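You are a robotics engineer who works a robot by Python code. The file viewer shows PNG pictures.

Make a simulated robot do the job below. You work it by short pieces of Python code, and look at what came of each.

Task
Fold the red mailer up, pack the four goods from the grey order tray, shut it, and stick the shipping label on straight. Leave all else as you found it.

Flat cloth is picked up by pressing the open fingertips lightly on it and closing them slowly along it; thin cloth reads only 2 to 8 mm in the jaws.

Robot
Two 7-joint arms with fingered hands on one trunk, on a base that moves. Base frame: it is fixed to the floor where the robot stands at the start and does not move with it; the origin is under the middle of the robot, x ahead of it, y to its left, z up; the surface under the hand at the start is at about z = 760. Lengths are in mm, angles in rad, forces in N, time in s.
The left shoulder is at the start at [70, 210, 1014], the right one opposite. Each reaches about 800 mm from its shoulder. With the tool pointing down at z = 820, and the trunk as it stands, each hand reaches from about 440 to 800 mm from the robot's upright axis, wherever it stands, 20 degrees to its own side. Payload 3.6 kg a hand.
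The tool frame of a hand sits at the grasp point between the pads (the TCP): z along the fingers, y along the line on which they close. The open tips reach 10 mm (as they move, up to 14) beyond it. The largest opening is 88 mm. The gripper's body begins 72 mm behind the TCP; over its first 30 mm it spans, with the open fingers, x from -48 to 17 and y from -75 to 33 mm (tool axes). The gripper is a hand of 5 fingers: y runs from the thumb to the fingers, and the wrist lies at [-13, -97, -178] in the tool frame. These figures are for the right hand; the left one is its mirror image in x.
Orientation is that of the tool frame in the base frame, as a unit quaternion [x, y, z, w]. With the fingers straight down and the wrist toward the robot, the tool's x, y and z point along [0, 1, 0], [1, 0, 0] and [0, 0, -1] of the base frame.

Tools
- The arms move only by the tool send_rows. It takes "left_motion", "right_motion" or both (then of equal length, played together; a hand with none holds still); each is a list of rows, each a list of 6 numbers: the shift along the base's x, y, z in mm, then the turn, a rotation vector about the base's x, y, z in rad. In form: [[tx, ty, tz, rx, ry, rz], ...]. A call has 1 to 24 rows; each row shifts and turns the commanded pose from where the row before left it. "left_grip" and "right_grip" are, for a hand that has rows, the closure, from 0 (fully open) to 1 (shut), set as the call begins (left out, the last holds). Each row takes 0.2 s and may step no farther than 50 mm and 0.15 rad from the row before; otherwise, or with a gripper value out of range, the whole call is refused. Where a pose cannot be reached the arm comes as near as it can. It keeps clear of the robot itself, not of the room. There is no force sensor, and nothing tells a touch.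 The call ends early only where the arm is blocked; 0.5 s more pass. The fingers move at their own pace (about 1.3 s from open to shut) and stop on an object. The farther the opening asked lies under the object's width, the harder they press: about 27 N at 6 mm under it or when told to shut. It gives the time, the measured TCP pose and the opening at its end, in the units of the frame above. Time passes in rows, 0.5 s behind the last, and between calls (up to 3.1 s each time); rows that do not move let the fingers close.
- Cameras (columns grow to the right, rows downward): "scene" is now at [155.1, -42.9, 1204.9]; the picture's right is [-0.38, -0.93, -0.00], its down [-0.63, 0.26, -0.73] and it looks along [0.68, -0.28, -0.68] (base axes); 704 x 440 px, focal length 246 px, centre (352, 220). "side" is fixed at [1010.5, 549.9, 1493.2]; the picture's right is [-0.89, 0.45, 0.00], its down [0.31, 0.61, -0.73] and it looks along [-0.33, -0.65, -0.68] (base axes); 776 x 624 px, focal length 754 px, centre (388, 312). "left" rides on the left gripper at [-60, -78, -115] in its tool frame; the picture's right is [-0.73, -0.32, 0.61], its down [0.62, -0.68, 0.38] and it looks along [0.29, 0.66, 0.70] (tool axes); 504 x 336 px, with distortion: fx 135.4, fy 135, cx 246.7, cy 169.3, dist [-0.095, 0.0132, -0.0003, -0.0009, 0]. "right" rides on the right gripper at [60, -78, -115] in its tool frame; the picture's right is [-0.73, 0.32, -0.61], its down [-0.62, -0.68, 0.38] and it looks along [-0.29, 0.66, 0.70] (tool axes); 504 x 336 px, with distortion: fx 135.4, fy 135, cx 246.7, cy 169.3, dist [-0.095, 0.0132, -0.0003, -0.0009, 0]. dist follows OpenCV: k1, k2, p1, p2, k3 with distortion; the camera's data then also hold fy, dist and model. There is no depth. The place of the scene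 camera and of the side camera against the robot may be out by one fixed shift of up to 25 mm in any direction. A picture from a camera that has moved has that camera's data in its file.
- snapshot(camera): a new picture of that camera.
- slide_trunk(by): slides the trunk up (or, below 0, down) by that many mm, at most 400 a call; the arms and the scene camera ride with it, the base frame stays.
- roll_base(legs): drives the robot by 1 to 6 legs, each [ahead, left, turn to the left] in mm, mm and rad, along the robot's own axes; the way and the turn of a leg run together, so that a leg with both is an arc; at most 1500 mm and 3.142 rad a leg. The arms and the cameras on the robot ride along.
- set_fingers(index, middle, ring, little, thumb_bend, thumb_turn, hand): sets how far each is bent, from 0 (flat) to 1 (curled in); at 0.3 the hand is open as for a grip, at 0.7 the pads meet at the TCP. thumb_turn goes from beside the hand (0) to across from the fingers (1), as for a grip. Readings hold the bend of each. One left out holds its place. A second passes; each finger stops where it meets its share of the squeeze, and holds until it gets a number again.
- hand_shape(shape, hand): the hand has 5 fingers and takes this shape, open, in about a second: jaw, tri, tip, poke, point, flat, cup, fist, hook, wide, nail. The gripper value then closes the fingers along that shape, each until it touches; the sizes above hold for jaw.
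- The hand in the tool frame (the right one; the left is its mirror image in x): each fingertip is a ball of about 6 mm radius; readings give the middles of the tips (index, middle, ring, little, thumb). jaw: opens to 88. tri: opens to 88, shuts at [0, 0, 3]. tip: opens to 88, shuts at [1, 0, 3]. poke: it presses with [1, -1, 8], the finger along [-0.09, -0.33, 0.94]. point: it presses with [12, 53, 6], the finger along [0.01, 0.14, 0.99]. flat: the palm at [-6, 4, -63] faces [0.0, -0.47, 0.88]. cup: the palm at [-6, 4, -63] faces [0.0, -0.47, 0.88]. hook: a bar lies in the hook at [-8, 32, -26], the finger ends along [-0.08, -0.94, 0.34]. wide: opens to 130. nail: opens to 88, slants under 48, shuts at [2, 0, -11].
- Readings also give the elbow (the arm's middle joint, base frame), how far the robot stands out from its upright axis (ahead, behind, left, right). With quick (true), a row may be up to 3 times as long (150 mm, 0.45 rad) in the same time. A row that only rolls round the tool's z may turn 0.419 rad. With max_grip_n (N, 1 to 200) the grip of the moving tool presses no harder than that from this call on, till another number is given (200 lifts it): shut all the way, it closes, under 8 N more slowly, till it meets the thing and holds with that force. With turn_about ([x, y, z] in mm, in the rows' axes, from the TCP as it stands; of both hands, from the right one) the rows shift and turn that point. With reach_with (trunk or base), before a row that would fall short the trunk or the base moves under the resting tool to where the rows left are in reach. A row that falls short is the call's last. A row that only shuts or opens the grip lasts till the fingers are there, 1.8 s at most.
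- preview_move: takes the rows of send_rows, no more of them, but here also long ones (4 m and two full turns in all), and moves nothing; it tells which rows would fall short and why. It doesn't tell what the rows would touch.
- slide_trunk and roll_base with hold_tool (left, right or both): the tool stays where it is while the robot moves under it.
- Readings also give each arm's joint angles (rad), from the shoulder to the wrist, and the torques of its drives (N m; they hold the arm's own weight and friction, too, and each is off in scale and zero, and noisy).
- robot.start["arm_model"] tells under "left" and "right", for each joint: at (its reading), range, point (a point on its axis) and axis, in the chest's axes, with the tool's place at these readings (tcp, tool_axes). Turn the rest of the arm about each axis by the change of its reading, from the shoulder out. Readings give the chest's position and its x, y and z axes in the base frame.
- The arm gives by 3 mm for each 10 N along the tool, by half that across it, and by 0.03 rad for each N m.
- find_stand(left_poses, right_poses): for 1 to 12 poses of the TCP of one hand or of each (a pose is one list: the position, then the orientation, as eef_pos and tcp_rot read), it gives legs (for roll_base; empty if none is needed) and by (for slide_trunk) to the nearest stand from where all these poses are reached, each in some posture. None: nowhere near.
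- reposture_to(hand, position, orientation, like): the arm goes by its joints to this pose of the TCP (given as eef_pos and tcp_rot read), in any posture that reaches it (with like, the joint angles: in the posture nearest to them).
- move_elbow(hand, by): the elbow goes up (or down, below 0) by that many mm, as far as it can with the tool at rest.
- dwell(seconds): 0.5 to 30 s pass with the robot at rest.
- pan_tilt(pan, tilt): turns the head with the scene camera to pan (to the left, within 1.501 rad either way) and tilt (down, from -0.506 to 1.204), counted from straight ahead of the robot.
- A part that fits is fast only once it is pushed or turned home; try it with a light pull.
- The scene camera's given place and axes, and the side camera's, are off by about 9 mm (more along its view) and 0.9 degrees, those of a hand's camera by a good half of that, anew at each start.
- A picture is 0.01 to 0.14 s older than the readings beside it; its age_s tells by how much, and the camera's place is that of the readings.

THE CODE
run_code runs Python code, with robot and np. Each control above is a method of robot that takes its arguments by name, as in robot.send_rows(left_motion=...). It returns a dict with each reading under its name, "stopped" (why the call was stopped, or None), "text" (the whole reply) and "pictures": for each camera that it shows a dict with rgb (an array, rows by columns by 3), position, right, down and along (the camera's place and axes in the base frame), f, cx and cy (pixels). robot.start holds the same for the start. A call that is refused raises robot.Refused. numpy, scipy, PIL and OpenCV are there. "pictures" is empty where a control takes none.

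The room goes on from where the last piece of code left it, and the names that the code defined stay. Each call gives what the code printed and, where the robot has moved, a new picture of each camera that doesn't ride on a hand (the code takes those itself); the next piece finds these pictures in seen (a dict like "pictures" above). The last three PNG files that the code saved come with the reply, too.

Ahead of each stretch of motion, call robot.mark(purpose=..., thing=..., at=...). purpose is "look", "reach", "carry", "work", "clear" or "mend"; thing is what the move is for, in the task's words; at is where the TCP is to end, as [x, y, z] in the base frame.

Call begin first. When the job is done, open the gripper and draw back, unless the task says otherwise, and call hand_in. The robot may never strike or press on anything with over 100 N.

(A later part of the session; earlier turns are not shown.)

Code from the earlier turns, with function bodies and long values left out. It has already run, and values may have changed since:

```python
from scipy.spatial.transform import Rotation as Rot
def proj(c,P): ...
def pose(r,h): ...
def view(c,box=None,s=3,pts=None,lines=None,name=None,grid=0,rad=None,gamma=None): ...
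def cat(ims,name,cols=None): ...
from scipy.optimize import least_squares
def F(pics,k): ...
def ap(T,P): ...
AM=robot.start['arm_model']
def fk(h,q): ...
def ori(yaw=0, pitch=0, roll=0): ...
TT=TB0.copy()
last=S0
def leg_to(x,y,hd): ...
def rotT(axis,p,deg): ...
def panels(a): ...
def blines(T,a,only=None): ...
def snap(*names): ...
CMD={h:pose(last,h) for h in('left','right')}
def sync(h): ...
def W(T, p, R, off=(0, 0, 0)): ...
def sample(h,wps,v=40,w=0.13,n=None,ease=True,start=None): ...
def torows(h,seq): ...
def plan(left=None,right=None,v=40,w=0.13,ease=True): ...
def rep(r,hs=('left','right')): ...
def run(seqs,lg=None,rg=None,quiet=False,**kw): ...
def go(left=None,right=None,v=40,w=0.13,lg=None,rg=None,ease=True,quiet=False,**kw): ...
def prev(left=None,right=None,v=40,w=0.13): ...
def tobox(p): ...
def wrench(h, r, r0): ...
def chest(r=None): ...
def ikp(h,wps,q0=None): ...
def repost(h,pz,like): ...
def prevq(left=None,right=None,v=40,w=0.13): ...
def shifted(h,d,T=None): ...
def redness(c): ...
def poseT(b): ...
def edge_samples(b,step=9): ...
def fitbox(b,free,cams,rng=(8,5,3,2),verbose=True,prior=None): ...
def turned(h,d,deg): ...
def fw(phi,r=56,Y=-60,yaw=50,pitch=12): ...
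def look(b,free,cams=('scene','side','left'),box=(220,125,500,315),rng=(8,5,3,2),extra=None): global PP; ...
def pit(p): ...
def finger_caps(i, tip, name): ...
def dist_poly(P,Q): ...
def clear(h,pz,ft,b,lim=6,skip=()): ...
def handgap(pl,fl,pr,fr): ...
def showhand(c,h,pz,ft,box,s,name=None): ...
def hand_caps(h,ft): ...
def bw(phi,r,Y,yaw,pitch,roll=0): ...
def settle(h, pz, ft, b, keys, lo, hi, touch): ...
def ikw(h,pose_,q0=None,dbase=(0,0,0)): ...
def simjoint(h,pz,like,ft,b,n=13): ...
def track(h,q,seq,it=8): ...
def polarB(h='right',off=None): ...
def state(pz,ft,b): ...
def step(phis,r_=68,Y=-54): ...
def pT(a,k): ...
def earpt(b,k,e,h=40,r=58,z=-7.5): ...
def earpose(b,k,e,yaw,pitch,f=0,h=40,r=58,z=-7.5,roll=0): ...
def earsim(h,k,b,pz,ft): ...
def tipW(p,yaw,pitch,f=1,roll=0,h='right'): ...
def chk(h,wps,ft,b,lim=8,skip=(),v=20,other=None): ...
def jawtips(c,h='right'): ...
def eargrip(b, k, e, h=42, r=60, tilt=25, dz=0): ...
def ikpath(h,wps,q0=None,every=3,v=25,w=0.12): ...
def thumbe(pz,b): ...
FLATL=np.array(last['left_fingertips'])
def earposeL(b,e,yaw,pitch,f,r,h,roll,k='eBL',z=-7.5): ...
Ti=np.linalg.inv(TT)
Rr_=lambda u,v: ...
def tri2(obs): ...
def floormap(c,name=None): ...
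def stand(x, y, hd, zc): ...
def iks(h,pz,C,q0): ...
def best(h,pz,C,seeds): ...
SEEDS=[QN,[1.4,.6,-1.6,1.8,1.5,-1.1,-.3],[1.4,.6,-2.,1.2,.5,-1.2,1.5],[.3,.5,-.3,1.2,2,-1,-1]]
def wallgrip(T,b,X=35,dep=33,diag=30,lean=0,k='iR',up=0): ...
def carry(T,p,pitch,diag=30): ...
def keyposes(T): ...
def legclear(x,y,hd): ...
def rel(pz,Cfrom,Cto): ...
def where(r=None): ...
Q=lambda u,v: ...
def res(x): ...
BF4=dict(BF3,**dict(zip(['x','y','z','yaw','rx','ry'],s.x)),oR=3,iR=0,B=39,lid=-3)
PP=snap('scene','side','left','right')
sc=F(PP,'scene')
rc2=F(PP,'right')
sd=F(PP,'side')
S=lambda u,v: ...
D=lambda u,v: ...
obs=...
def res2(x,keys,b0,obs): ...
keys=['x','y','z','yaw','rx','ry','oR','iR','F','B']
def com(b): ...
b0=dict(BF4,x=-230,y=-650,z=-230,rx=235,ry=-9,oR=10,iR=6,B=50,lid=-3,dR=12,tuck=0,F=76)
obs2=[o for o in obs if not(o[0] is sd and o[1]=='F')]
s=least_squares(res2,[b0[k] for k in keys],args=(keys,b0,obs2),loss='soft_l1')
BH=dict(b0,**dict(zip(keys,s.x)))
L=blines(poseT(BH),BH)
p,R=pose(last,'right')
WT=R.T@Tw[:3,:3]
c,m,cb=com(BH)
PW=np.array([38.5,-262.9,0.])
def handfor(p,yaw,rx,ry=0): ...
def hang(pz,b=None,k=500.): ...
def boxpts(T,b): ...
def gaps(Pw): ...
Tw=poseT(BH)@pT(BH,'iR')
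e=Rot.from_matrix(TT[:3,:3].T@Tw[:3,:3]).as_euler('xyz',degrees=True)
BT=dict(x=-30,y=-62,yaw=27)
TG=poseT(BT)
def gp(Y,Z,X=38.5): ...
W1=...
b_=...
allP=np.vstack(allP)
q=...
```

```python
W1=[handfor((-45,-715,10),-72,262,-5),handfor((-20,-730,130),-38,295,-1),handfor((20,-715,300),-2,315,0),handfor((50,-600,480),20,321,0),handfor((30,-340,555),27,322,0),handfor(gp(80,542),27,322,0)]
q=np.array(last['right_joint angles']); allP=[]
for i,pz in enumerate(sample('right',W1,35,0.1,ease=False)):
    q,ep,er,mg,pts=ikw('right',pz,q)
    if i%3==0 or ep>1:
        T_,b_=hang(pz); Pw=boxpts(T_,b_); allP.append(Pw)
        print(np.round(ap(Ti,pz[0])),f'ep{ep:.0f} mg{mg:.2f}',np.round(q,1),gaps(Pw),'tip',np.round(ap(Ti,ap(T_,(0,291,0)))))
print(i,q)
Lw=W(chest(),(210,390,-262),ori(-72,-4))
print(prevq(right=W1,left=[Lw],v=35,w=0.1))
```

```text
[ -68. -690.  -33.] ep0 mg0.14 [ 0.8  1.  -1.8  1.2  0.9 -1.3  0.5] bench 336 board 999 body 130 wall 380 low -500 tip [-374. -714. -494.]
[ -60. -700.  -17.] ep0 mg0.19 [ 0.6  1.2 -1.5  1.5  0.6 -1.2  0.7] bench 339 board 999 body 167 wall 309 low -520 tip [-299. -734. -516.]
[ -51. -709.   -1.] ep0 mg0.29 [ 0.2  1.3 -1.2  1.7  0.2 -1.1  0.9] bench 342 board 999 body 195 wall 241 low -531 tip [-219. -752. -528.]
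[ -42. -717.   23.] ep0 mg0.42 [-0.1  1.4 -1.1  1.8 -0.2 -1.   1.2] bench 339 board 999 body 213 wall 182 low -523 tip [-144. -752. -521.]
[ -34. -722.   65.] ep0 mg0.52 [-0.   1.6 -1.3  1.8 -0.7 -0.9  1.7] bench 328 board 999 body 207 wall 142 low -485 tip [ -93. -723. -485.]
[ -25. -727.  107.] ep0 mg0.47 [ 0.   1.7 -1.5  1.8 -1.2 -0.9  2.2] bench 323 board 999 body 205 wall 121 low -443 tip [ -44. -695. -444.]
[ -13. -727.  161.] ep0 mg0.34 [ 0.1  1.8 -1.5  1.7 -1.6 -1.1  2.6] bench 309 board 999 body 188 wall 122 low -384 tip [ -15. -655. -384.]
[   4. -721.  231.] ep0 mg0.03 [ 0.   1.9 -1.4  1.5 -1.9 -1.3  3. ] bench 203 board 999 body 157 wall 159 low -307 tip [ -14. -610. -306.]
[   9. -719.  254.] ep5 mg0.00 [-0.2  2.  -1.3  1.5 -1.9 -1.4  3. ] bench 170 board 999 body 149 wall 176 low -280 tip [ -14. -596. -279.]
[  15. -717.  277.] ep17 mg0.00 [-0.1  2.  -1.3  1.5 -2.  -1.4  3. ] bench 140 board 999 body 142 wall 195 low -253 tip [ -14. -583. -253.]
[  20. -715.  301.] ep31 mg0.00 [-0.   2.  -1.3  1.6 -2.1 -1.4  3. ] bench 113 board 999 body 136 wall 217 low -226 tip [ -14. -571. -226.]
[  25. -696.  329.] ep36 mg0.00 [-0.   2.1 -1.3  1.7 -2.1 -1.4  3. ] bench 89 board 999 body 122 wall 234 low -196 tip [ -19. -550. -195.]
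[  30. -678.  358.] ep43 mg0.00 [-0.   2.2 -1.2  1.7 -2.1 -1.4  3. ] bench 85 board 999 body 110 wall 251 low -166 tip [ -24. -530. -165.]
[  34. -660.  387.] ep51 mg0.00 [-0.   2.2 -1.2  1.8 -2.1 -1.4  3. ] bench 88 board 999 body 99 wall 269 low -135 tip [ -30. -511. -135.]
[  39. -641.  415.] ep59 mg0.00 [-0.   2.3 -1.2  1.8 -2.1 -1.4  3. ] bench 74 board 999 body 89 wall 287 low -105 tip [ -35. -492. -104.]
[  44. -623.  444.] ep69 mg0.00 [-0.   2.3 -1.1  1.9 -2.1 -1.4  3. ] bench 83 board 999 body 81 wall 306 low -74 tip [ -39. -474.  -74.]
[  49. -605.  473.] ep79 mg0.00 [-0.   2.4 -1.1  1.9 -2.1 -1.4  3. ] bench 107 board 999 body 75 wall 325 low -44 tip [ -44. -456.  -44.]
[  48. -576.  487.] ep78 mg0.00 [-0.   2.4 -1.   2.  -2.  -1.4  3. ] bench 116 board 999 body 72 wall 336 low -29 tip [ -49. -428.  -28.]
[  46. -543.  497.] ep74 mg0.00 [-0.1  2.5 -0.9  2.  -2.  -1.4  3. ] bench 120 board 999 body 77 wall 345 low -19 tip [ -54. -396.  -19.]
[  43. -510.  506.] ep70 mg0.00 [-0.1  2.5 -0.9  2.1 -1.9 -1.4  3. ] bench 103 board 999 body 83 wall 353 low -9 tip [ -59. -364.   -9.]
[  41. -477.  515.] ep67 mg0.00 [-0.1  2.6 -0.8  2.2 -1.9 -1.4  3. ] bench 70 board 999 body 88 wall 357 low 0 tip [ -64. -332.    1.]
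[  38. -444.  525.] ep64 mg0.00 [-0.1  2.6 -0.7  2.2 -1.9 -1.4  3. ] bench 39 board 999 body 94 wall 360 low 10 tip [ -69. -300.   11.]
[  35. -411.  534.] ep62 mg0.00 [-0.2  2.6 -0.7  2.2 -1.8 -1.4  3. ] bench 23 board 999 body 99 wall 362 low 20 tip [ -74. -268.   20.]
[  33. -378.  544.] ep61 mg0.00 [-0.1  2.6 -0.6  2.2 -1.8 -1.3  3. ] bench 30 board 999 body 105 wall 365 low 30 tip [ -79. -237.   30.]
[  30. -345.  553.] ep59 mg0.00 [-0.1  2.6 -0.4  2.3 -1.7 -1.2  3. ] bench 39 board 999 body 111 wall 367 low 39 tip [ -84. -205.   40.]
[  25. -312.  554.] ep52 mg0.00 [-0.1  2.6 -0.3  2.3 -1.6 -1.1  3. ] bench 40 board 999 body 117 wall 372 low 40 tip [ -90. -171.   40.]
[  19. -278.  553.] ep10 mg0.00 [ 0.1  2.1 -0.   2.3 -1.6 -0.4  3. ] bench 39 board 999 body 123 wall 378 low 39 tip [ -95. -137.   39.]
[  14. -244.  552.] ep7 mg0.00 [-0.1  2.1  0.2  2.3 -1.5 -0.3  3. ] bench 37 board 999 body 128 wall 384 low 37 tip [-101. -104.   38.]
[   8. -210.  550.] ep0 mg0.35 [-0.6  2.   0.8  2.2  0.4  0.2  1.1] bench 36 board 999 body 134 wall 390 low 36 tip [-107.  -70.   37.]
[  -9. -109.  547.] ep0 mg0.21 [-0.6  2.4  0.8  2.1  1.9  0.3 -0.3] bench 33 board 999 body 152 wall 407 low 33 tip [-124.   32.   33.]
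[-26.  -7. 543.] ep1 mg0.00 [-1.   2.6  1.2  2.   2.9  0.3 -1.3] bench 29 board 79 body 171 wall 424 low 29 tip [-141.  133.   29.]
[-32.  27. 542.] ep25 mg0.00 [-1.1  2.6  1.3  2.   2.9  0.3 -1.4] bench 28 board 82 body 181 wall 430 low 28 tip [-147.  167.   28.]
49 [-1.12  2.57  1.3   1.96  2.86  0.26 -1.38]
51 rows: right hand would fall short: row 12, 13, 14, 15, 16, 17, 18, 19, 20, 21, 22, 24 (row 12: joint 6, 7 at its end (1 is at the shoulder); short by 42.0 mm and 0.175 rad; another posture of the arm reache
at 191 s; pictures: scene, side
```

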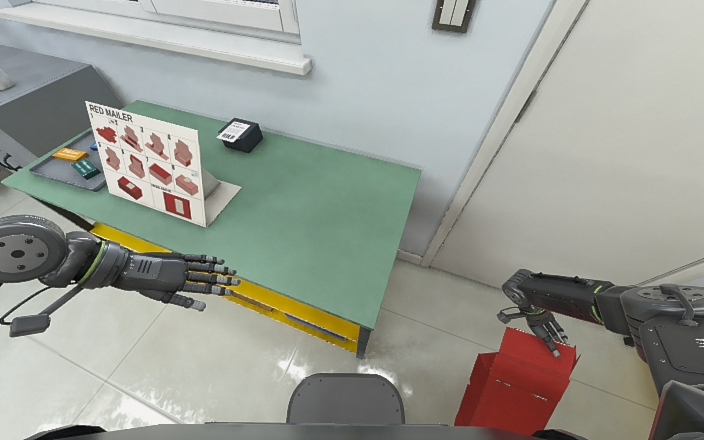

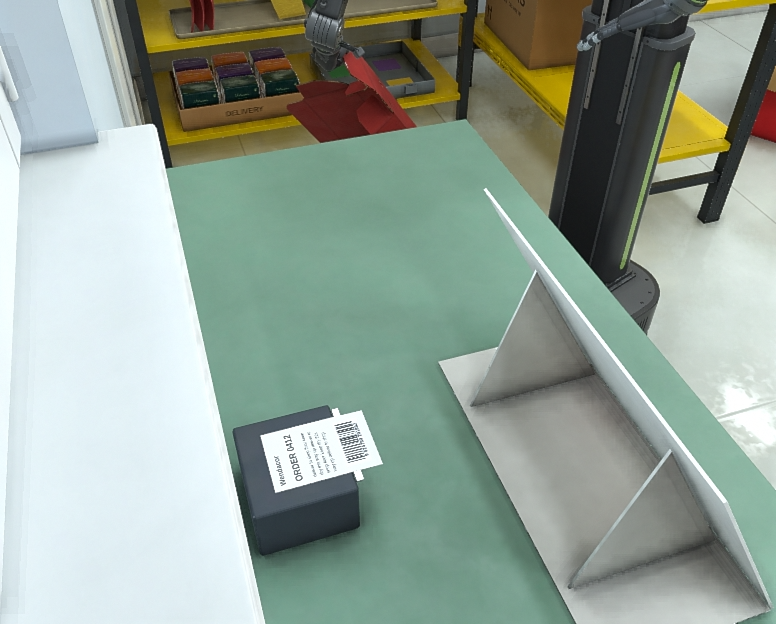

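```python
import time
Cn=chest(); Cni=np.linalg.inv(Cn); q_now=np.array(last['right_joint angles'])
lo_,hi_=AM['right']['range'].T
qe=best('right',handfor(gp(80,542),27,322,0),Cn,SEEDS)[0]; print('end',qe)
def wallpar(q):
    p,R,pts,_=fk('right',q); pw=ap(Ti,ap(Cn,p)); Rw=TT[:3,:3].T@Cn[:3,:3]@R@WT
    return pw,Rw
NK=9
def cost(x):
    Qs=np.vstack([q_now,x.reshape(NK,7),qe]); r=[np.diff(Qs,2,axis=0).ravel()*3,np.diff(Qs,axis=0).ravel()*.7]
    for q in Qs[1:-1]:
        p,Rw=wallpar(q)
        r.append([Rw[2,0]*8,max(0,Rw[2,1]+.55)*8,max(0,q[5]+.65)*2,max(0,q[1]-1.3)*2,max(0,q[3]-2.1)*3,max(0,p[0]-30)/30,max(0,-90-p[0])/30,max(0,-780-p[1])/30,
                  max(0,min(p[1]+690,(540-p[2])*1.6))/25]+list(np.maximum(0,.2-np.minimum(q-lo_,hi_-q))*6))
    return np.concatenate([np.ravel(a) for a in r])
t=time.time(); x0=np.linspace(q_now,qe,NK+2)[1:-1].ravel(); s=least_squares(cost,x0,max_nfev=60); print(time.time()-t,s.cost)
QS=np.vstack([q_now,s.x.reshape(NK,7),qe]); W1=[]
for q in QS[1:]:
    p,Rw=wallpar(q); e=Rot.from_matrix(Rw).as_euler('xyz',degrees=True); print(np.round(p),np.round([e[2],e[0]%360,e[1]]),np.round(q,2)); W1.append(handfor(p,e[2],e[0],e[1]))
W1[-1]=handfor(gp(80,542),27,322,0)
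q=q_now
for i,pz in enumerate(sample('right',W1,35,0.1,ease=False)):
    q,ep,er,mg,pts=ikw('right',pz,q)
    if i%3==0 or ep>1:
        T_,b_=hang(pz); Pw=boxpts(T_,b_)
        print(np.round(ap(Ti,pz[0])),f'ep{ep:.0f} mg{mg:.2f}',np.round(q,1),gaps(Pw))
print(prevq(right=W1,left=[Lw],v=35,w=0.1))
```

```text
end [ 1.45  0.44 -1.14  1.9   0.82 -0.57  0.25]
9.343219518661499 4.742533550235524
[ -35. -725.   27.] [-84. 221.  -0.] [ 0.87  1.2  -1.75  1.31  0.97 -1.22  0.23]
[   4. -761.  131.] [-76. 230.   1.] [ 0.93  1.51 -1.57  1.59  0.87 -1.22  0.05]
[  32. -752.  260.] [-69. 243.   1.] [ 1.05  1.77 -1.36  1.86  0.91 -1.24 -0.09]
[  44. -689.  401.] [-60. 262.   1.] [ 1.25  1.93 -1.1   2.11  1.09 -1.27 -0.15]
[  47. -560.  540.] [-42. 287.   0.] [ 1.49  1.82 -0.84  2.24  1.32 -1.25 -0.12]
[  34. -443.  626.] [-24. 304.  -0.] [ 1.62  1.57 -0.71  2.22  1.45 -1.19 -0.04]
[  30. -336.  668.] [ -8. 314.  -0.] [ 1.66  1.29 -0.72  2.16  1.43 -1.08  0.05]
[  31. -219.  668.] [  5. 319.  -0.] [ 1.63  1.   -0.81  2.09  1.29 -0.92  0.12]
[ 20. -94. 623.] [ 16. 322.   0.] [ 1.55  0.72 -0.96  2.    1.07 -0.75  0.18]
[-32.  27. 542.] [ 27. 322.  -0.] [ 1.45  0.44 -1.14  1.9   0.82 -0.57  0.25]
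[ -56. -703.  -12.] ep0 mg0.14 [ 0.8  1.  -1.8  1.2  1.  -1.3  0.3] bench 342 board 999 body 129 wall 371 low -466
[ -16. -742.   75.] ep0 mg0.16 [ 0.8  1.4 -1.5  1.5  0.9 -1.3  0.1] bench 371 board 999 body 178 wall 289 low -398
[  13. -758.  171.] ep0 mg0.19 [ 0.5  1.6 -1.   1.7  0.9 -1.2  0. ] bench 387 board 999 body 219 wall 221 low -317
[  33. -747.  272.] ep0 mg0.51 [ 0.1  2.  -0.7  1.9  1.1 -0.9  0.2] bench 387 board 999 body 229 wall 163 low -240
[  41. -704.  366.] ep0 mg0.44 [ 0.5  2.1 -0.8  2.1  1.2 -0.9  0.1] bench 347 board 999 body 210 wall 117 low -167
[  45. -644.  449.] ep0 mg0.33 [ 0.8  2.1 -0.7  2.2  1.3 -1.  -0. ] bench 277 board 999 body 187 wall 81 low -98
[  46. -574.  525.] ep0 mg0.27 [ 1.   2.1 -0.6  2.2  1.4 -0.9 -0. ] bench 209 board 999 body 183 wall 59 low -26
[  40. -496.  587.] ep0 mg0.27 [ 0.9  2.  -0.3  2.2  1.5 -0.9 -0. ] bench 163 board 999 body 163 wall 75 low 40
[  33. -410.  639.] ep0 mg0.30 [ 0.6  1.9  0.1  2.2  1.6 -0.8  0. ] bench 113 board 999 body 157 wall 113 low 102
[  30. -312.  668.] ep0 mg0.36 [-0.   1.9  0.7  2.2  1.6 -0.6  0.1] bench 142 board 999 body 176 wall 184 low 142
[  30. -209.  664.] ep0 mg0.42 [-0.3  2.1  0.9  2.1  1.4 -0.3  0.4] bench 145 board 999 body 205 wall 255 low 145
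[  22. -111.  629.] ep0 mg0.22 [-0.6  2.3  1.1  2.   0.6 -0.2  1.2] bench 114 board 999 body 221 wall 318 low 114
[ -9. -27. 578.] ep0 mg0.03 [-0.9  2.5  1.2  2.   0.  -0.3  1.7] bench 64 board 53 body 197 wall 402 low 64
[-32.  27. 542.] ep24 mg0.00 [-1.2  2.6  1.4  2.   0.1 -0.3  1.4] bench 28 board 82 body 181 wall 430 low 28
40 rows: every row is in reach
at 191 s; pictures: scene, side
```

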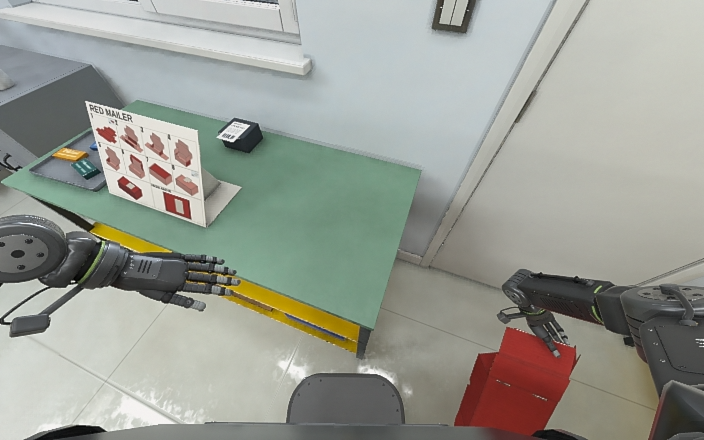

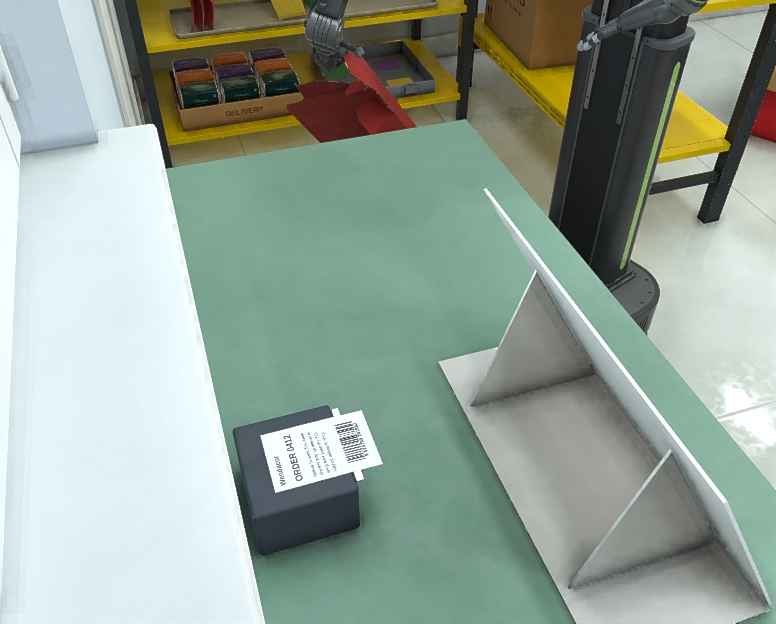

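```python
sh=TT[:3,:3]@np.array([-20,0,0.])
W1b=[(p+sh*w,R) for (p,R),w in zip(W1,[0,.3,.8,1,1,.6,.2,0,0,0])]
s=prevq(right=W1b[:6],left=[Lw],v=35,w=0.09); print(s); assert 'every row' in s
TB=TT
robot.mark(purpose='mend',thing='red mailer, carrying it back over the bench',at=[float(x) for x in W1b[5][0]])
r=go(right=W1b[:6],left=[Lw],v=35,w=0.09); print(r['right_elbow'],r['chest position'])
PP=snap('scene','side','left','right'); T_,b_=hang(pose(r,'right')); L=blines(T_,b_)
view(F(PP,'scene'),None,1.8,lines=L,name='a.png',gamma=.8); view(F(PP,'side'),(0,0,600,300),2.1,lines=L,name='c.png',gamma=.8); view(F(PP,'right'),None,2.2,lines=L,name='b.png',gamma=.8)
```

```text
26 rows: every row is in reach
left tcp(box) [-412.62  177.84  229.69] err [-0.93  1.09  0.28] rot err [ 0.   -0.   -0.01] open 80.6 q [1.194, 2.162, -1.667, 2.283, 2.103, -0.956, -1.463] tau [-1.8, 3.7, 5.51, 0.75, 0.52, -0.07, -0.01]
right tcp(box) [  20.22 -440.81  626.89] err [-1.57  1.73  0.54] rot err [ 0.  0. -0.] open 0.0 q [1.436, 1.583, -0.485, 2.255, 1.475, -1.215, -0.012] tau [3.32, 3.03, 3.54, -2.54, -0.55, 0.95, 0.12]
[133.7, -1071.3, 1274.6] [-45.9, -579.5, 1250.3]
at 199 s; pictures: scene, side, a.png, c.png, b.png
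```

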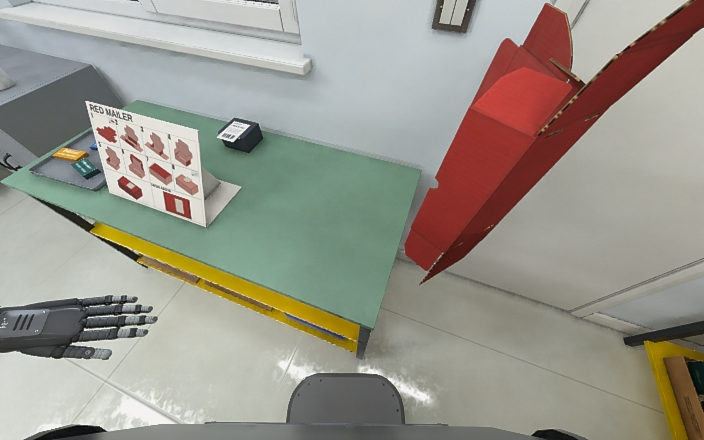

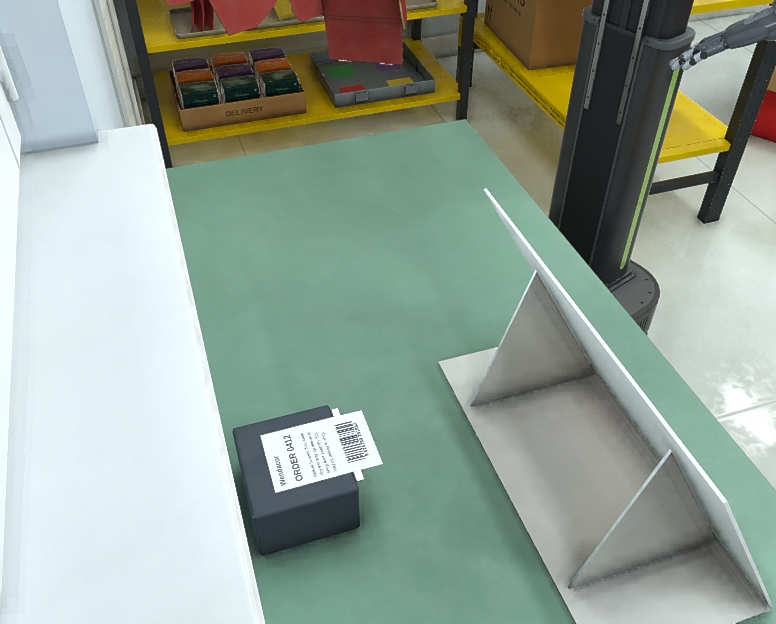

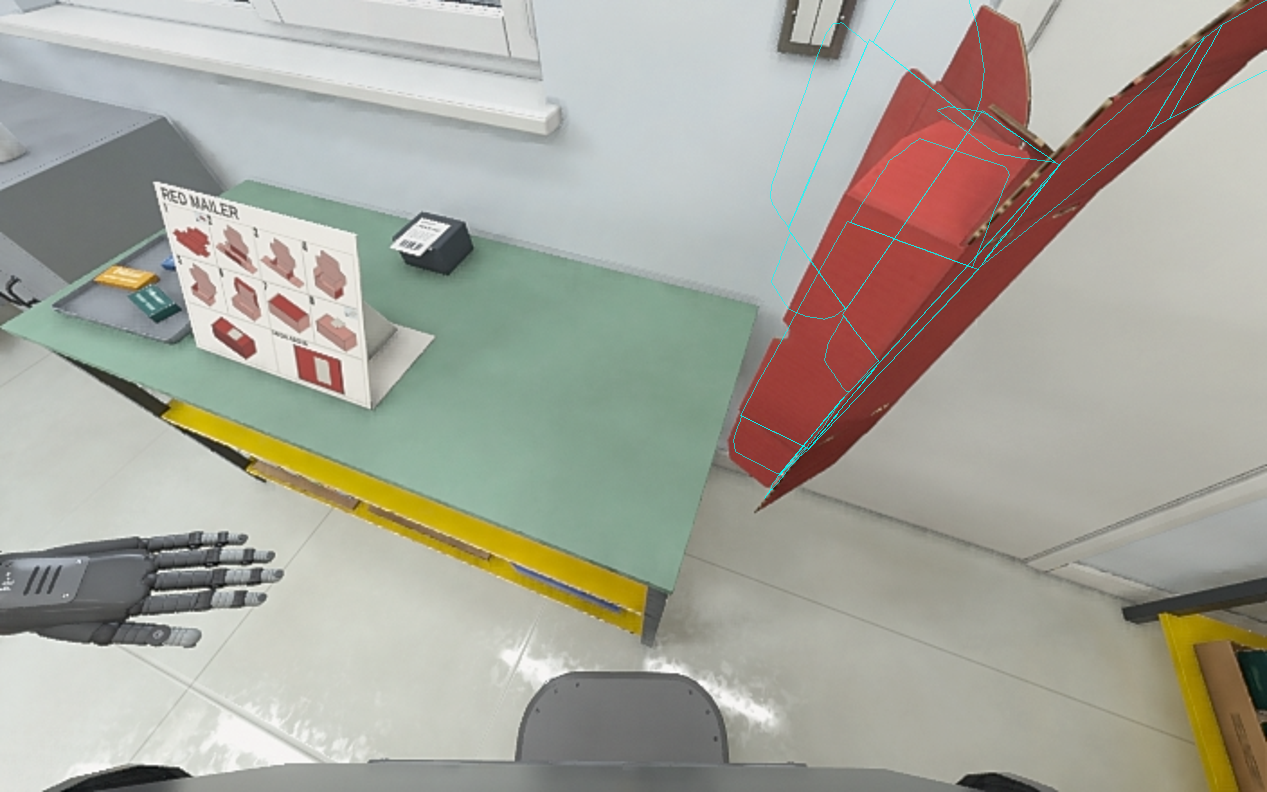

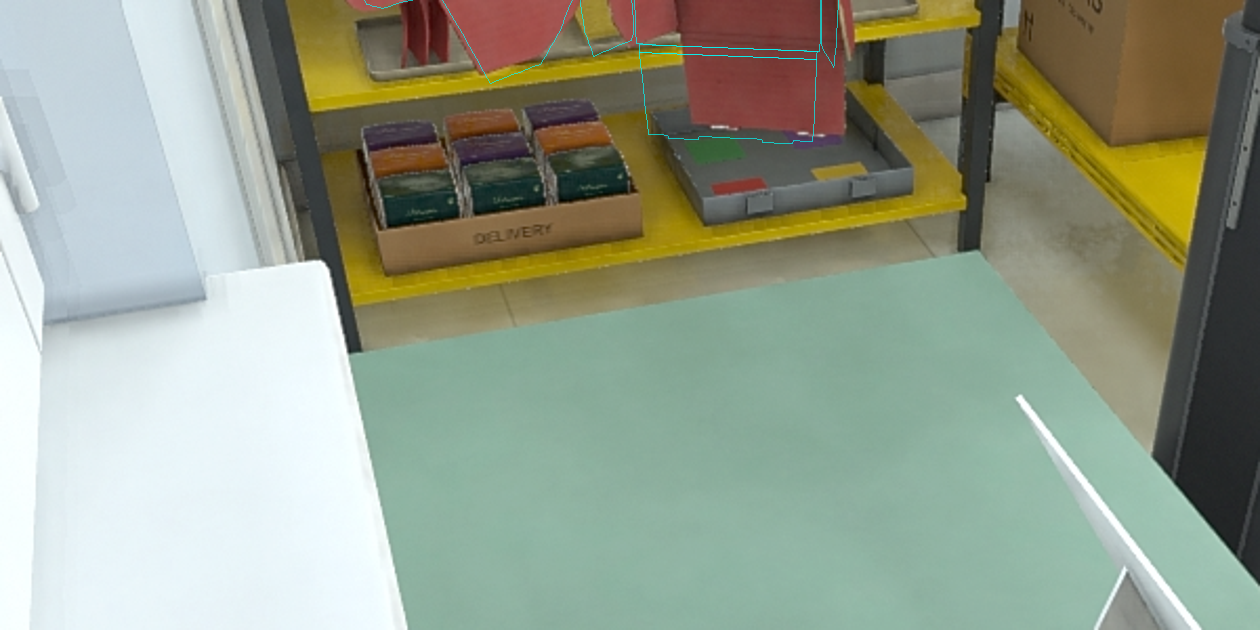

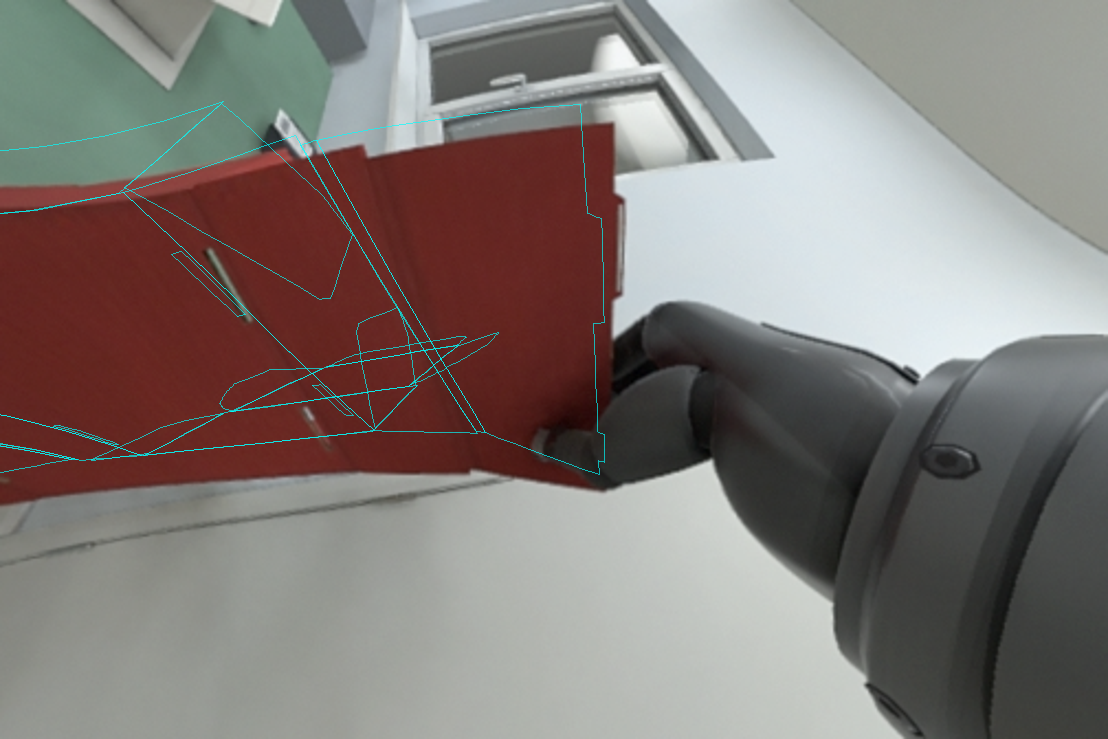

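```python
def tob(T,b):
    M=Ti@T; e=Rot.from_matrix(M[:3,:3]).as_euler('xyz',degrees=True); return dict(b,x=M[0,3],y=M[1,3],z=M[2,3],yaw=e[2],rx=e[0],ry=e[1])
sc,sd,rc2,lc=[F(PP,k) for k in('scene','side','right','left')]
S=lambda u,v:(u/1.8,v/1.8); D=lambda u,v:(u/2.1,v/2.1); Q=lambda u,v:(u/2.2,v/2.2)
obs=[(rc2,'iR',(-74,-289),Q(612,124)),(rc2,'oR',(-81.5,-205),Q(362,146)),(rc2,'oR',(81.5,-205),Q(472,473)),(rc2,None,(-43.5,-119.7),Q(228,285)),(rc2,None,(43.5,-119.7),Q(317,428)),
(sc,'F',(-160,-123),S(848,194)),(sc,None,(-81.5,-125),S(966,244)),(sc,None,(-43.5,-119.7),S(1065,210)),(sc,None,(-43.5,119.7),S(829,439)),(sc,None,(43.5,119.7),S(880,409)),(sc,'iL',(-74,289),S(756,512)),(sc,'F',(-160,0),S(785,331)),
(sd,'iL',(-74,289),D(846,134)),(sd,'iL',(74,289),D(692,125)),(sd,'dL',(289,185),D(484,70)),(sc,'dR',(289,-185),S(983,7)),(sc,'tuck',(389,-98),S(910,70))]
b0=tob(T_,b_); keys=['x','y','z','yaw','rx','ry','oR','iR','F','B','oL']
s=least_squares(res2,[b0.get(k,0) for k in keys],args=(keys,b0,obs),loss='soft_l1'); BH=dict(b0,**dict(zip(keys,s.x))); BH['sR']=BH['iR']; print({k:round(float(BH[k]),1) for k in keys},np.round(s.fun,1))
L=blines(poseT(BH),BH)
view(sc,(350,0,704,320),3,lines=L,name='a.png',gamma=.8); view(rc2,None,2.2,lines=L,name='b.png',gamma=.8)
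Tw=poseT(BH)@pT(BH,'iR'); p,R=pose(last,'right'); PW=ap(np.linalg.inv(Tw),p); print('tcp on wall',PW); WT=R.T@Tw[:3,:3]; print('wall axes in tool',np.round(WT,2)); print('wall euler',Rot.from_matrix(TT[:3,:3].T@Tw[:3,:3]).as_euler('xyz',degrees=True))
c,m,cb=com(BH); print('com - tcp (bench)',TT[:3,:3].T@(c-p)); T_,b_=hang((p,R)); print({k:round(b_[k],1) for k in('oR','sR','iR')})
```

```text
{'x': -4.3, 'y': -380.0, 'z': 377.2, 'yaw': -37.3, 'rx': -88.8, 'ry': 5.1, 'oR': -7.2, 'iR': -13.4, 'F': 73.5, 'B': 60.1, 'oL': 6.2} [  0.1  -0.2  -0.7   0.6  -0.5  -2.2  -0.5   0.6   1.2  -0.3  -0.1  -1.3   5.   -0.5 -34.9  14.    1.1   0.1   1.4  -1.5  -0.2  -0.1  -2.7  -0.4  -0.9  -0.3
   1.   -0.1   1.    3.9   4.6  -2.8  -0.3   3.4]
tcp on wall [  33.95 -256.94   10.98]
wall axes in tool [[-0.74  0.64 -0.22]
 [-0.16  0.16  0.98]
 [ 0.65  0.76 -0.02]]
wall euler [-54.89   5.09 -37.26]
com - tcp (bench) [  54.97   73.09 -255.25]
{'oR': np.float64(-8.1), 'sR': np.float64(-10.3), 'iR': np.float64(-10.7)}
at 199 s; pictures: a.png, b.png
```

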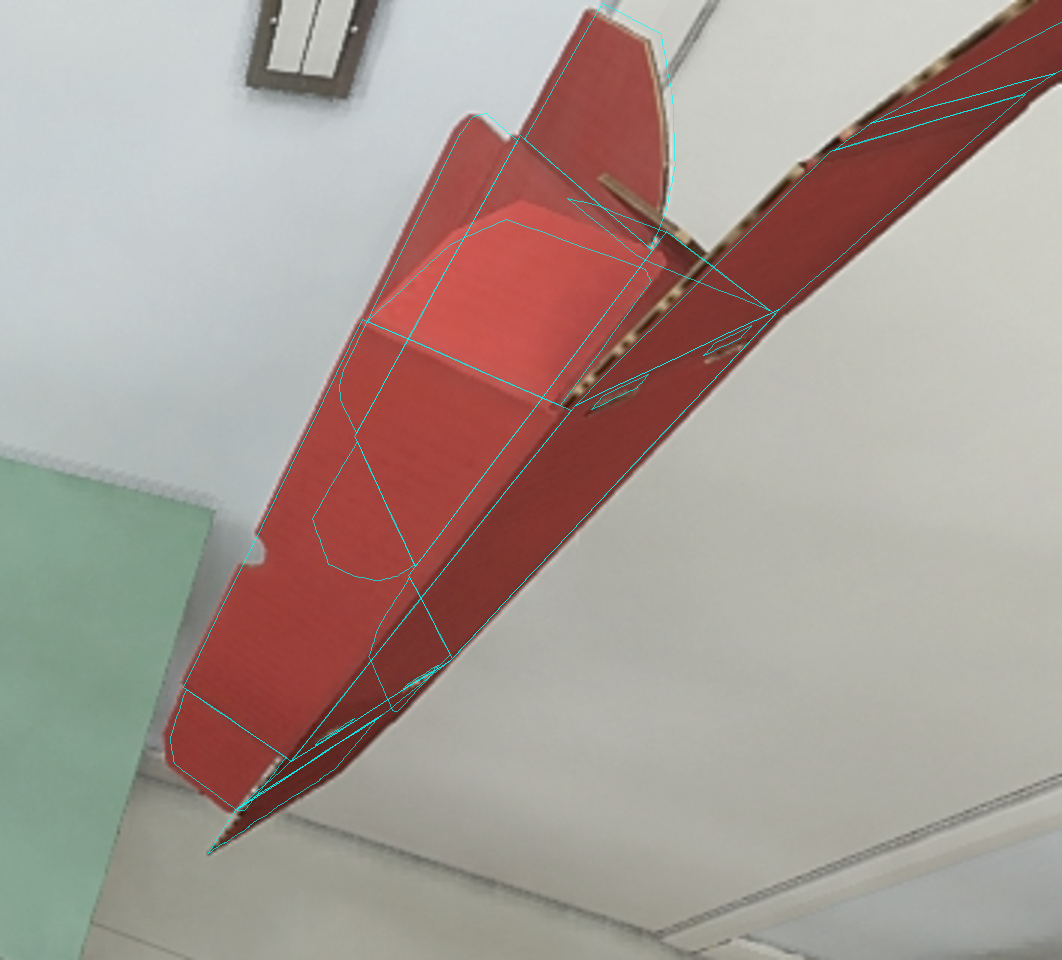

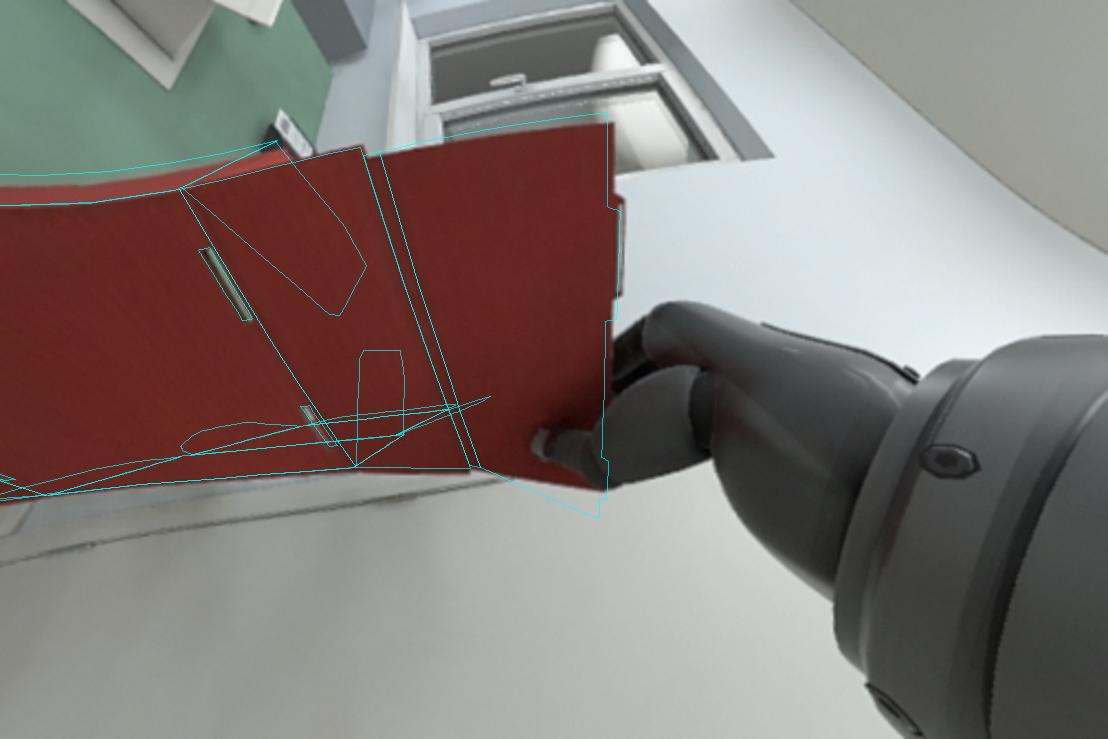

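```python
obs3=[o for i,o in enumerate(obs) if i!=7]
def res3(x):
    b=dict(b0,**dict(zip(keys,x))); b['sR']=b['iR']; Tw=poseT(b)@pT(b,'iR')
    return res2(x,keys,b0,obs3)+list((ap(np.linalg.inv(Tw),p)-[38.5,-262.9,0.5])*2)
s=least_squares(res3,[BH.get(k,0) for k in keys],loss='soft_l1',f_scale=2); BH=dict(b0,**dict(zip(keys,s.x))); BH['sR']=BH['iR']; print({k:round(float(BH[k]),1) for k in keys},np.round(s.fun,1))
Tw=poseT(BH)@pT(BH,'iR'); PW=ap(np.linalg.inv(Tw),p); WT=R.T@Tw[:3,:3]; print(PW,np.round(WT,2),Rot.from_matrix(TT[:3,:3].T@Tw[:3,:3]).as_euler('xyz',degrees=True))
W2=[handfor((25,-330,650),-16,313,3),handfor((25,-215,640),0,318,2),handfor((10,-95,600),15,321,0),handfor(gp(70,545),27,322,0)]
for pz in W2:
    T_,b_=hang(pz); print(np.round(ap(Ti,pz[0])),gaps(boxpts(T_,b_)),'tips',np.round(ap(Ti,ap(T_@pT(b_,'iL'),[(-76,288,0),(76,288,0)]))).tolist(),ikw('right',pz,last['right_joint angles'])[:4])
lay=[handfor(gp(255-548*np.sin(np.radians(t))*f,z),27,322,0) for t,f,z in[(28,1,480),(45,1,385),(60,1,270),(72,1,165),(80,.96,95),(83,.94,60)]]
ikp('right',lay,[1.45,.44,-1.14,1.9,.82,-.57,.25])
print(prevq(right=W2+lay))
```

```text
{'x': -3.8, 'y': -379.3, 'z': 375.1, 'yaw': -38.1, 'rx': -89.2, 'ry': 4.7, 'oR': -5.5, 'iR': -9.9, 'F': 78.1, 'B': 60.8, 'oL': 5.7} [-1.2 -0.7 -0.9 -0.2 -1.3 -4.6 -1.2 -0.2  0.1 -1.  -0.6 -1.7  0.7  0.5  0.6  0.2  1.4 -1.   0.4  0.3 -1.7 -1.9 -1.7  0.7  0.7  0.   0.8  4.7  3.2 -1.3 -0.9
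  4.5 -5.4  3.3 -0.4]
[  35.82 -261.24    0.3 ] [[-0.75  0.65 -0.13]
 [-0.17  0.    0.99]
 [ 0.64  0.76  0.11]] [-63.95   4.74 -38.06]
[  25. -330.  650.] bench 123 board 999 body 176 wall 130 low 123 tips [[-71.0, -159.0, 133.0], [75.0, -201.0, 125.0]] (array([ 1.41,  1.44, -0.61,  2.26,  1.4 , -0.74,  0.04]), np.float64(1.0247593068766006e-13), np.float64(1.662707975224189e-16), np.float64(0.24964260711564545))
[  25. -215.  640.] bench 121 board 999 body 204 wall 211 low 121 tips [[-105.0, -53.0, 129.0], [47.0, -53.0, 124.0]] (array([ 1.37,  1.09, -0.71,  2.18,  1.26, -0.62,  0.01]), np.float64(9.099386826154683e-14), np.float64(2.796858927686353e-16), np.float64(0.3311189827592438))
[ 10. -95. 600.] bench 87 board 999 body 220 wall 317 low 87 tips [[-144.0, 47.0, 90.0], [3.0, 86.0, 90.0]] (array([ 1.32,  0.77, -0.88,  2.04,  1.23, -0.42, -0.18]), np.float64(2.929642751054232e-13), np.float64(3.8230044889546116e-16), np.float64(0.47658356226435883))
[-27.  18. 545.] bench 34 board 69 body 189 wall 422 low 34 tips [[-210.0, 129.0, 37.0], [-74.0, 198.0, 37.0]] (array([ 1.54,  0.55, -1.36,  1.83,  1.19, -0.03, -0.13]), np.float64(2.2401374034336044e-12), np.float64(1.4382748013962332e-14), np.float64(0.6801336462652119))
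ep   0 er 0.00 mg 0.63 [ 1.5   0.77 -1.52  1.88  0.72  0.21  0.28] elbow [ -54. -535.  475.] wrist [   9. -249.  479.]
ep   0 er 0.00 mg 0.78 [ 1.16  1.   -1.37  1.73  0.22  0.61  0.6 ] elbow [ -97. -604.  421.] wrist [  68. -365.  384.]
ep   0 er 0.00 mg 0.41 [ 0.82  0.94 -1.15  1.35  0.04  1.    0.57] elbow [-120. -602.  362.] wrist [ 107. -443.  269.]
ep   0 er 0.00 mg 0.02 [ 0.75  0.7  -1.12  0.75 -0.05  1.39  0.47] elbow [-115. -542.  316.] wrist [ 129. -485.  164.]
ep  13 er 0.08 mg 0.00 [ 0.75  0.61 -1.34  0.58  0.14  1.41  0.31] elbow [-117. -517.  301.] wrist [ 104. -485.  112.]
ep  22 er 0.12 mg 0.00 [ 0.72  0.55 -1.34  0.5   0.14  1.41  0.27] elbow [-123. -502.  288.] wrist [  90. -478.   89.]
30 rows: right hand would fall short: row 23, 24 (row 23: joint 5, 6 at its end (1 is at the shoulder); short by 78.0 mm and 0.0 rad; the last pose is in reach with the trunk moved by -150.0 mm; with reach_wit
at 199 s; pictures: scene, side
```

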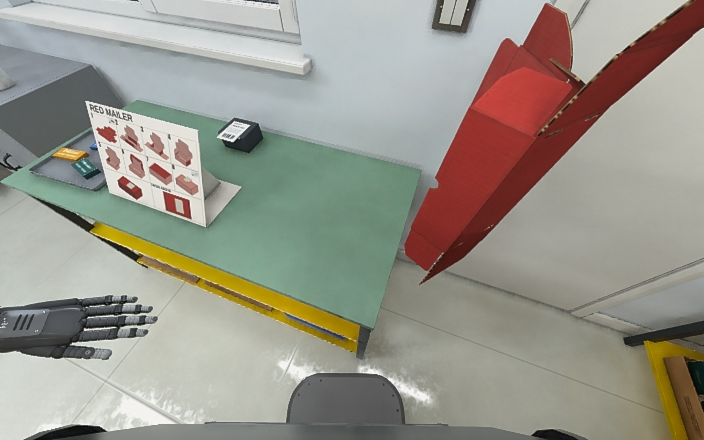

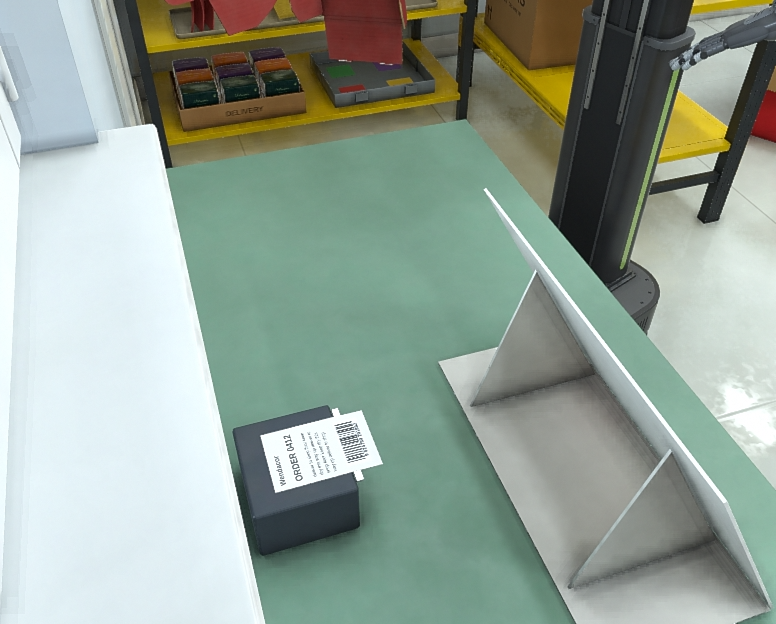

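```python
W2=[handfor((22,-320,640),-18,301,3),handfor((18,-190,640),0,304,2),handfor((-5,-60,636),15,306,1),handfor(gp(135,632),27,308,0)]
for pz in W2:
    T_,b_=hang(pz); print(np.round(ap(Ti,pz[0])),gaps(boxpts(T_,b_)),'tips',np.round(ap(Ti,ap(T_@pT(b_,'iL'),[(-76,288,0),(76,288,0)]))).tolist(),ikw('right',pz,last['right_joint angles'])[0])
dn=(W2[-1][0]-[0,0,100],W2[-1][1]); T_,b_=hang(dn); Pw=boxpts(T_,b_); print('down',gaps(Pw))
N,P,Rr=hand_caps('left',FLATL); Pl=CMD['left'][0]+P@CMD['left'][1].T-[0,0,100]; print('left gap',(np.linalg.norm(Pl[:,None]-Pw[None],axis=2)-Rr[:,None]).min())
lay=[handfor(gp(291-548*np.sin(np.radians(t))*f,z),27,rx,0) for t,f,z,rx in[(28,1,480,310),(45,1,385,312),(60,1,270,314),(72,1,165,315),(80,1,100,315),(83,.99,68,315)]]
q=ikw('right',W2[-1],last['right_joint angles'])[0]
for pz in lay:
    q,ep,er,mg,pts=iks('right',pz,stand(*where(),1150),q); print(np.round(ap(Ti,pz[0])),f'ep{ep:.0f} mg{mg:.2f}',q,np.round(pts[5]))
s=prevq(right=W2,v=32,w=0.09); print(s)
```

```text
[  22. -320.  640.] bench 99 board 999 body 181 wall 132 low 98 tips [[-87.0, -202.0, 108.0], [58.0, -249.0, 100.0]] [ 1.79  1.33 -0.94  2.21  1.47 -0.99 -0.03]
[  18. -190.  640.] bench 101 board 999 body 207 wall 219 low 101 tips [[-112.0, -97.0, 109.0], [39.0, -97.0, 104.0]] [ 1.69  0.99 -0.95  2.08  1.41 -0.83 -0.11]
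[ -5. -60. 636.] bench 100 board 999 body 212 wall 329 low 100 tips [[-149.0, 8.0, 105.0], [-2.0, 48.0, 102.0]] [ 1.6   0.6  -0.95  1.87  1.39 -0.75 -0.28]
[-57.  76. 632.] bench 98 board 97 body 188 wall 454 low 98 tips [[-208.0, 126.0, 101.0], [-72.0, 195.0, 101.0]] [ 1.63  0.22 -1.04  1.57  1.43 -0.61 -0.46]
down bench 0 board 47 body 188 wall 454 low -2
left gap 81.35636671810512
[-11. -14. 480.] ep0 mg0.74 [ 1.35  0.46 -0.86  1.77  1.57 -0.66 -0.7 ] [  -9. -214.  517.]
[  48. -130.  385.] ep0 mg0.53 [ 0.85  0.59 -0.43  1.83  1.83 -0.88 -1.19] [  50. -331.  415.]
[  88. -208.  270.] ep0 mg0.33 [ 0.52  0.59 -0.2   1.65  2.05 -1.08 -1.65] [  90. -410.  294.]
[ 109. -250.  165.] ep0 mg0.18 [ 0.43  0.57 -0.18  1.36  2.17 -1.24 -2.01] [ 112. -451.  186.]
[ 117. -266.  100.] ep0 mg0.07 [ 0.45  0.54 -0.22  1.1   2.22 -1.34 -2.23] [ 120. -468.  121.]
[ 117. -265.   68.] ep0 mg0.03 [ 0.47  0.5  -0.24  0.97  2.22 -1.38 -2.33] [ 120. -467.   89.]
18 rows: every row is in reach
at 199 s; pictures: scene, side
```

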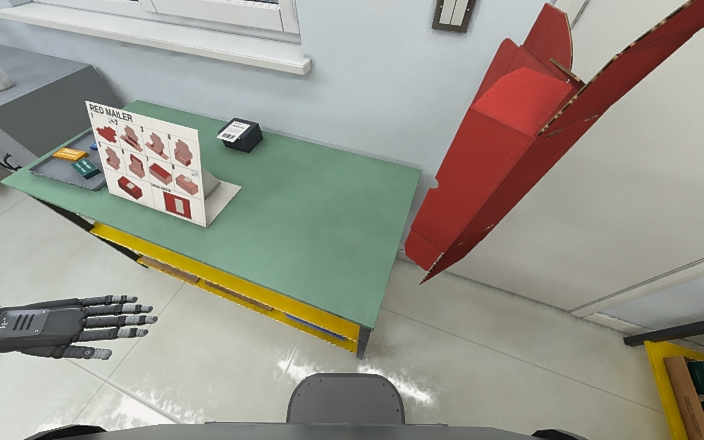

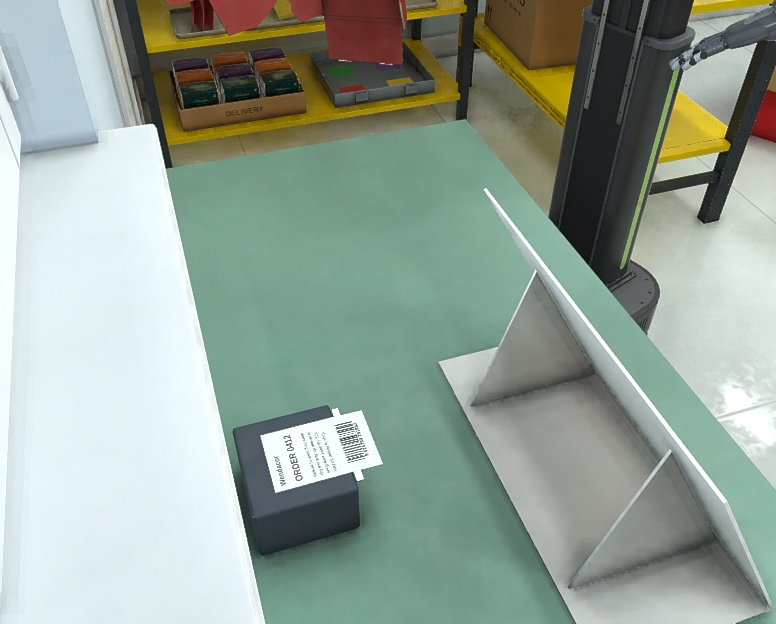

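```python
W2[-1]=handfor(gp(108,632),27,308,0)
robot.mark(purpose='mend',thing='red mailer, carrying it back over the bench',at=[float(x) for x in W2[-1][0]])
r=go(right=W2,v=32,w=0.09)
PP=snap('scene','side','left','right'); T_,b_=hang(pose(r,'right')); b_=tob(T_,b_)
b_=fitbox(b_,['x','y','z','yaw','rx','ry','oL','B','F'],[F(PP,k) for k in('scene','side','left')],rng=(14,10,6,4,2)); L=blines(poseT(b_),b_); print(gaps(boxpts(poseT(b_),b_)))
view(F(PP,'scene'),None,1.8,lines=L,name='a.png',gamma=.8); view(F(PP,'side'),(200,0,776,400),2.1,lines=L,name='c.png',gamma=.8); cat([view(F(PP,'left'),None,1.6,lines=L,gamma=.85),view(F(PP,'right'),None,1.6,lines=L,gamma=.85)],'b.png')
```

```text
right tcp(box) [-46.13  52.61 632.19] err [-1.41  0.91  0.19] rot err [-0.  0. -0.] open 0.0 q [1.52, 0.229, -0.894, 1.635, 1.386, -0.733, -0.501] tau [13.9, 1.18, 5.21, 0.0, -0.15, 1.3, 0.14]
n [124, 27, 52] med 0.2 {'x': (-99.7, 0.6), 'y': (76.1, 0.3), 'z': (372.6, 1.2), 'yaw': (23.0, 0.3), 'rx': (-87.7, 0.1), 'ry': (-0.4, 0.2), 'oL': (33.1, 0.9), 'B': (64.3, 0.3), 'F': (78.1, 0.8)}
bench 106 board 61 body 193 wall 437 low 106
at 203 s; pictures: scene, side, a.png, c.png, b.png
```

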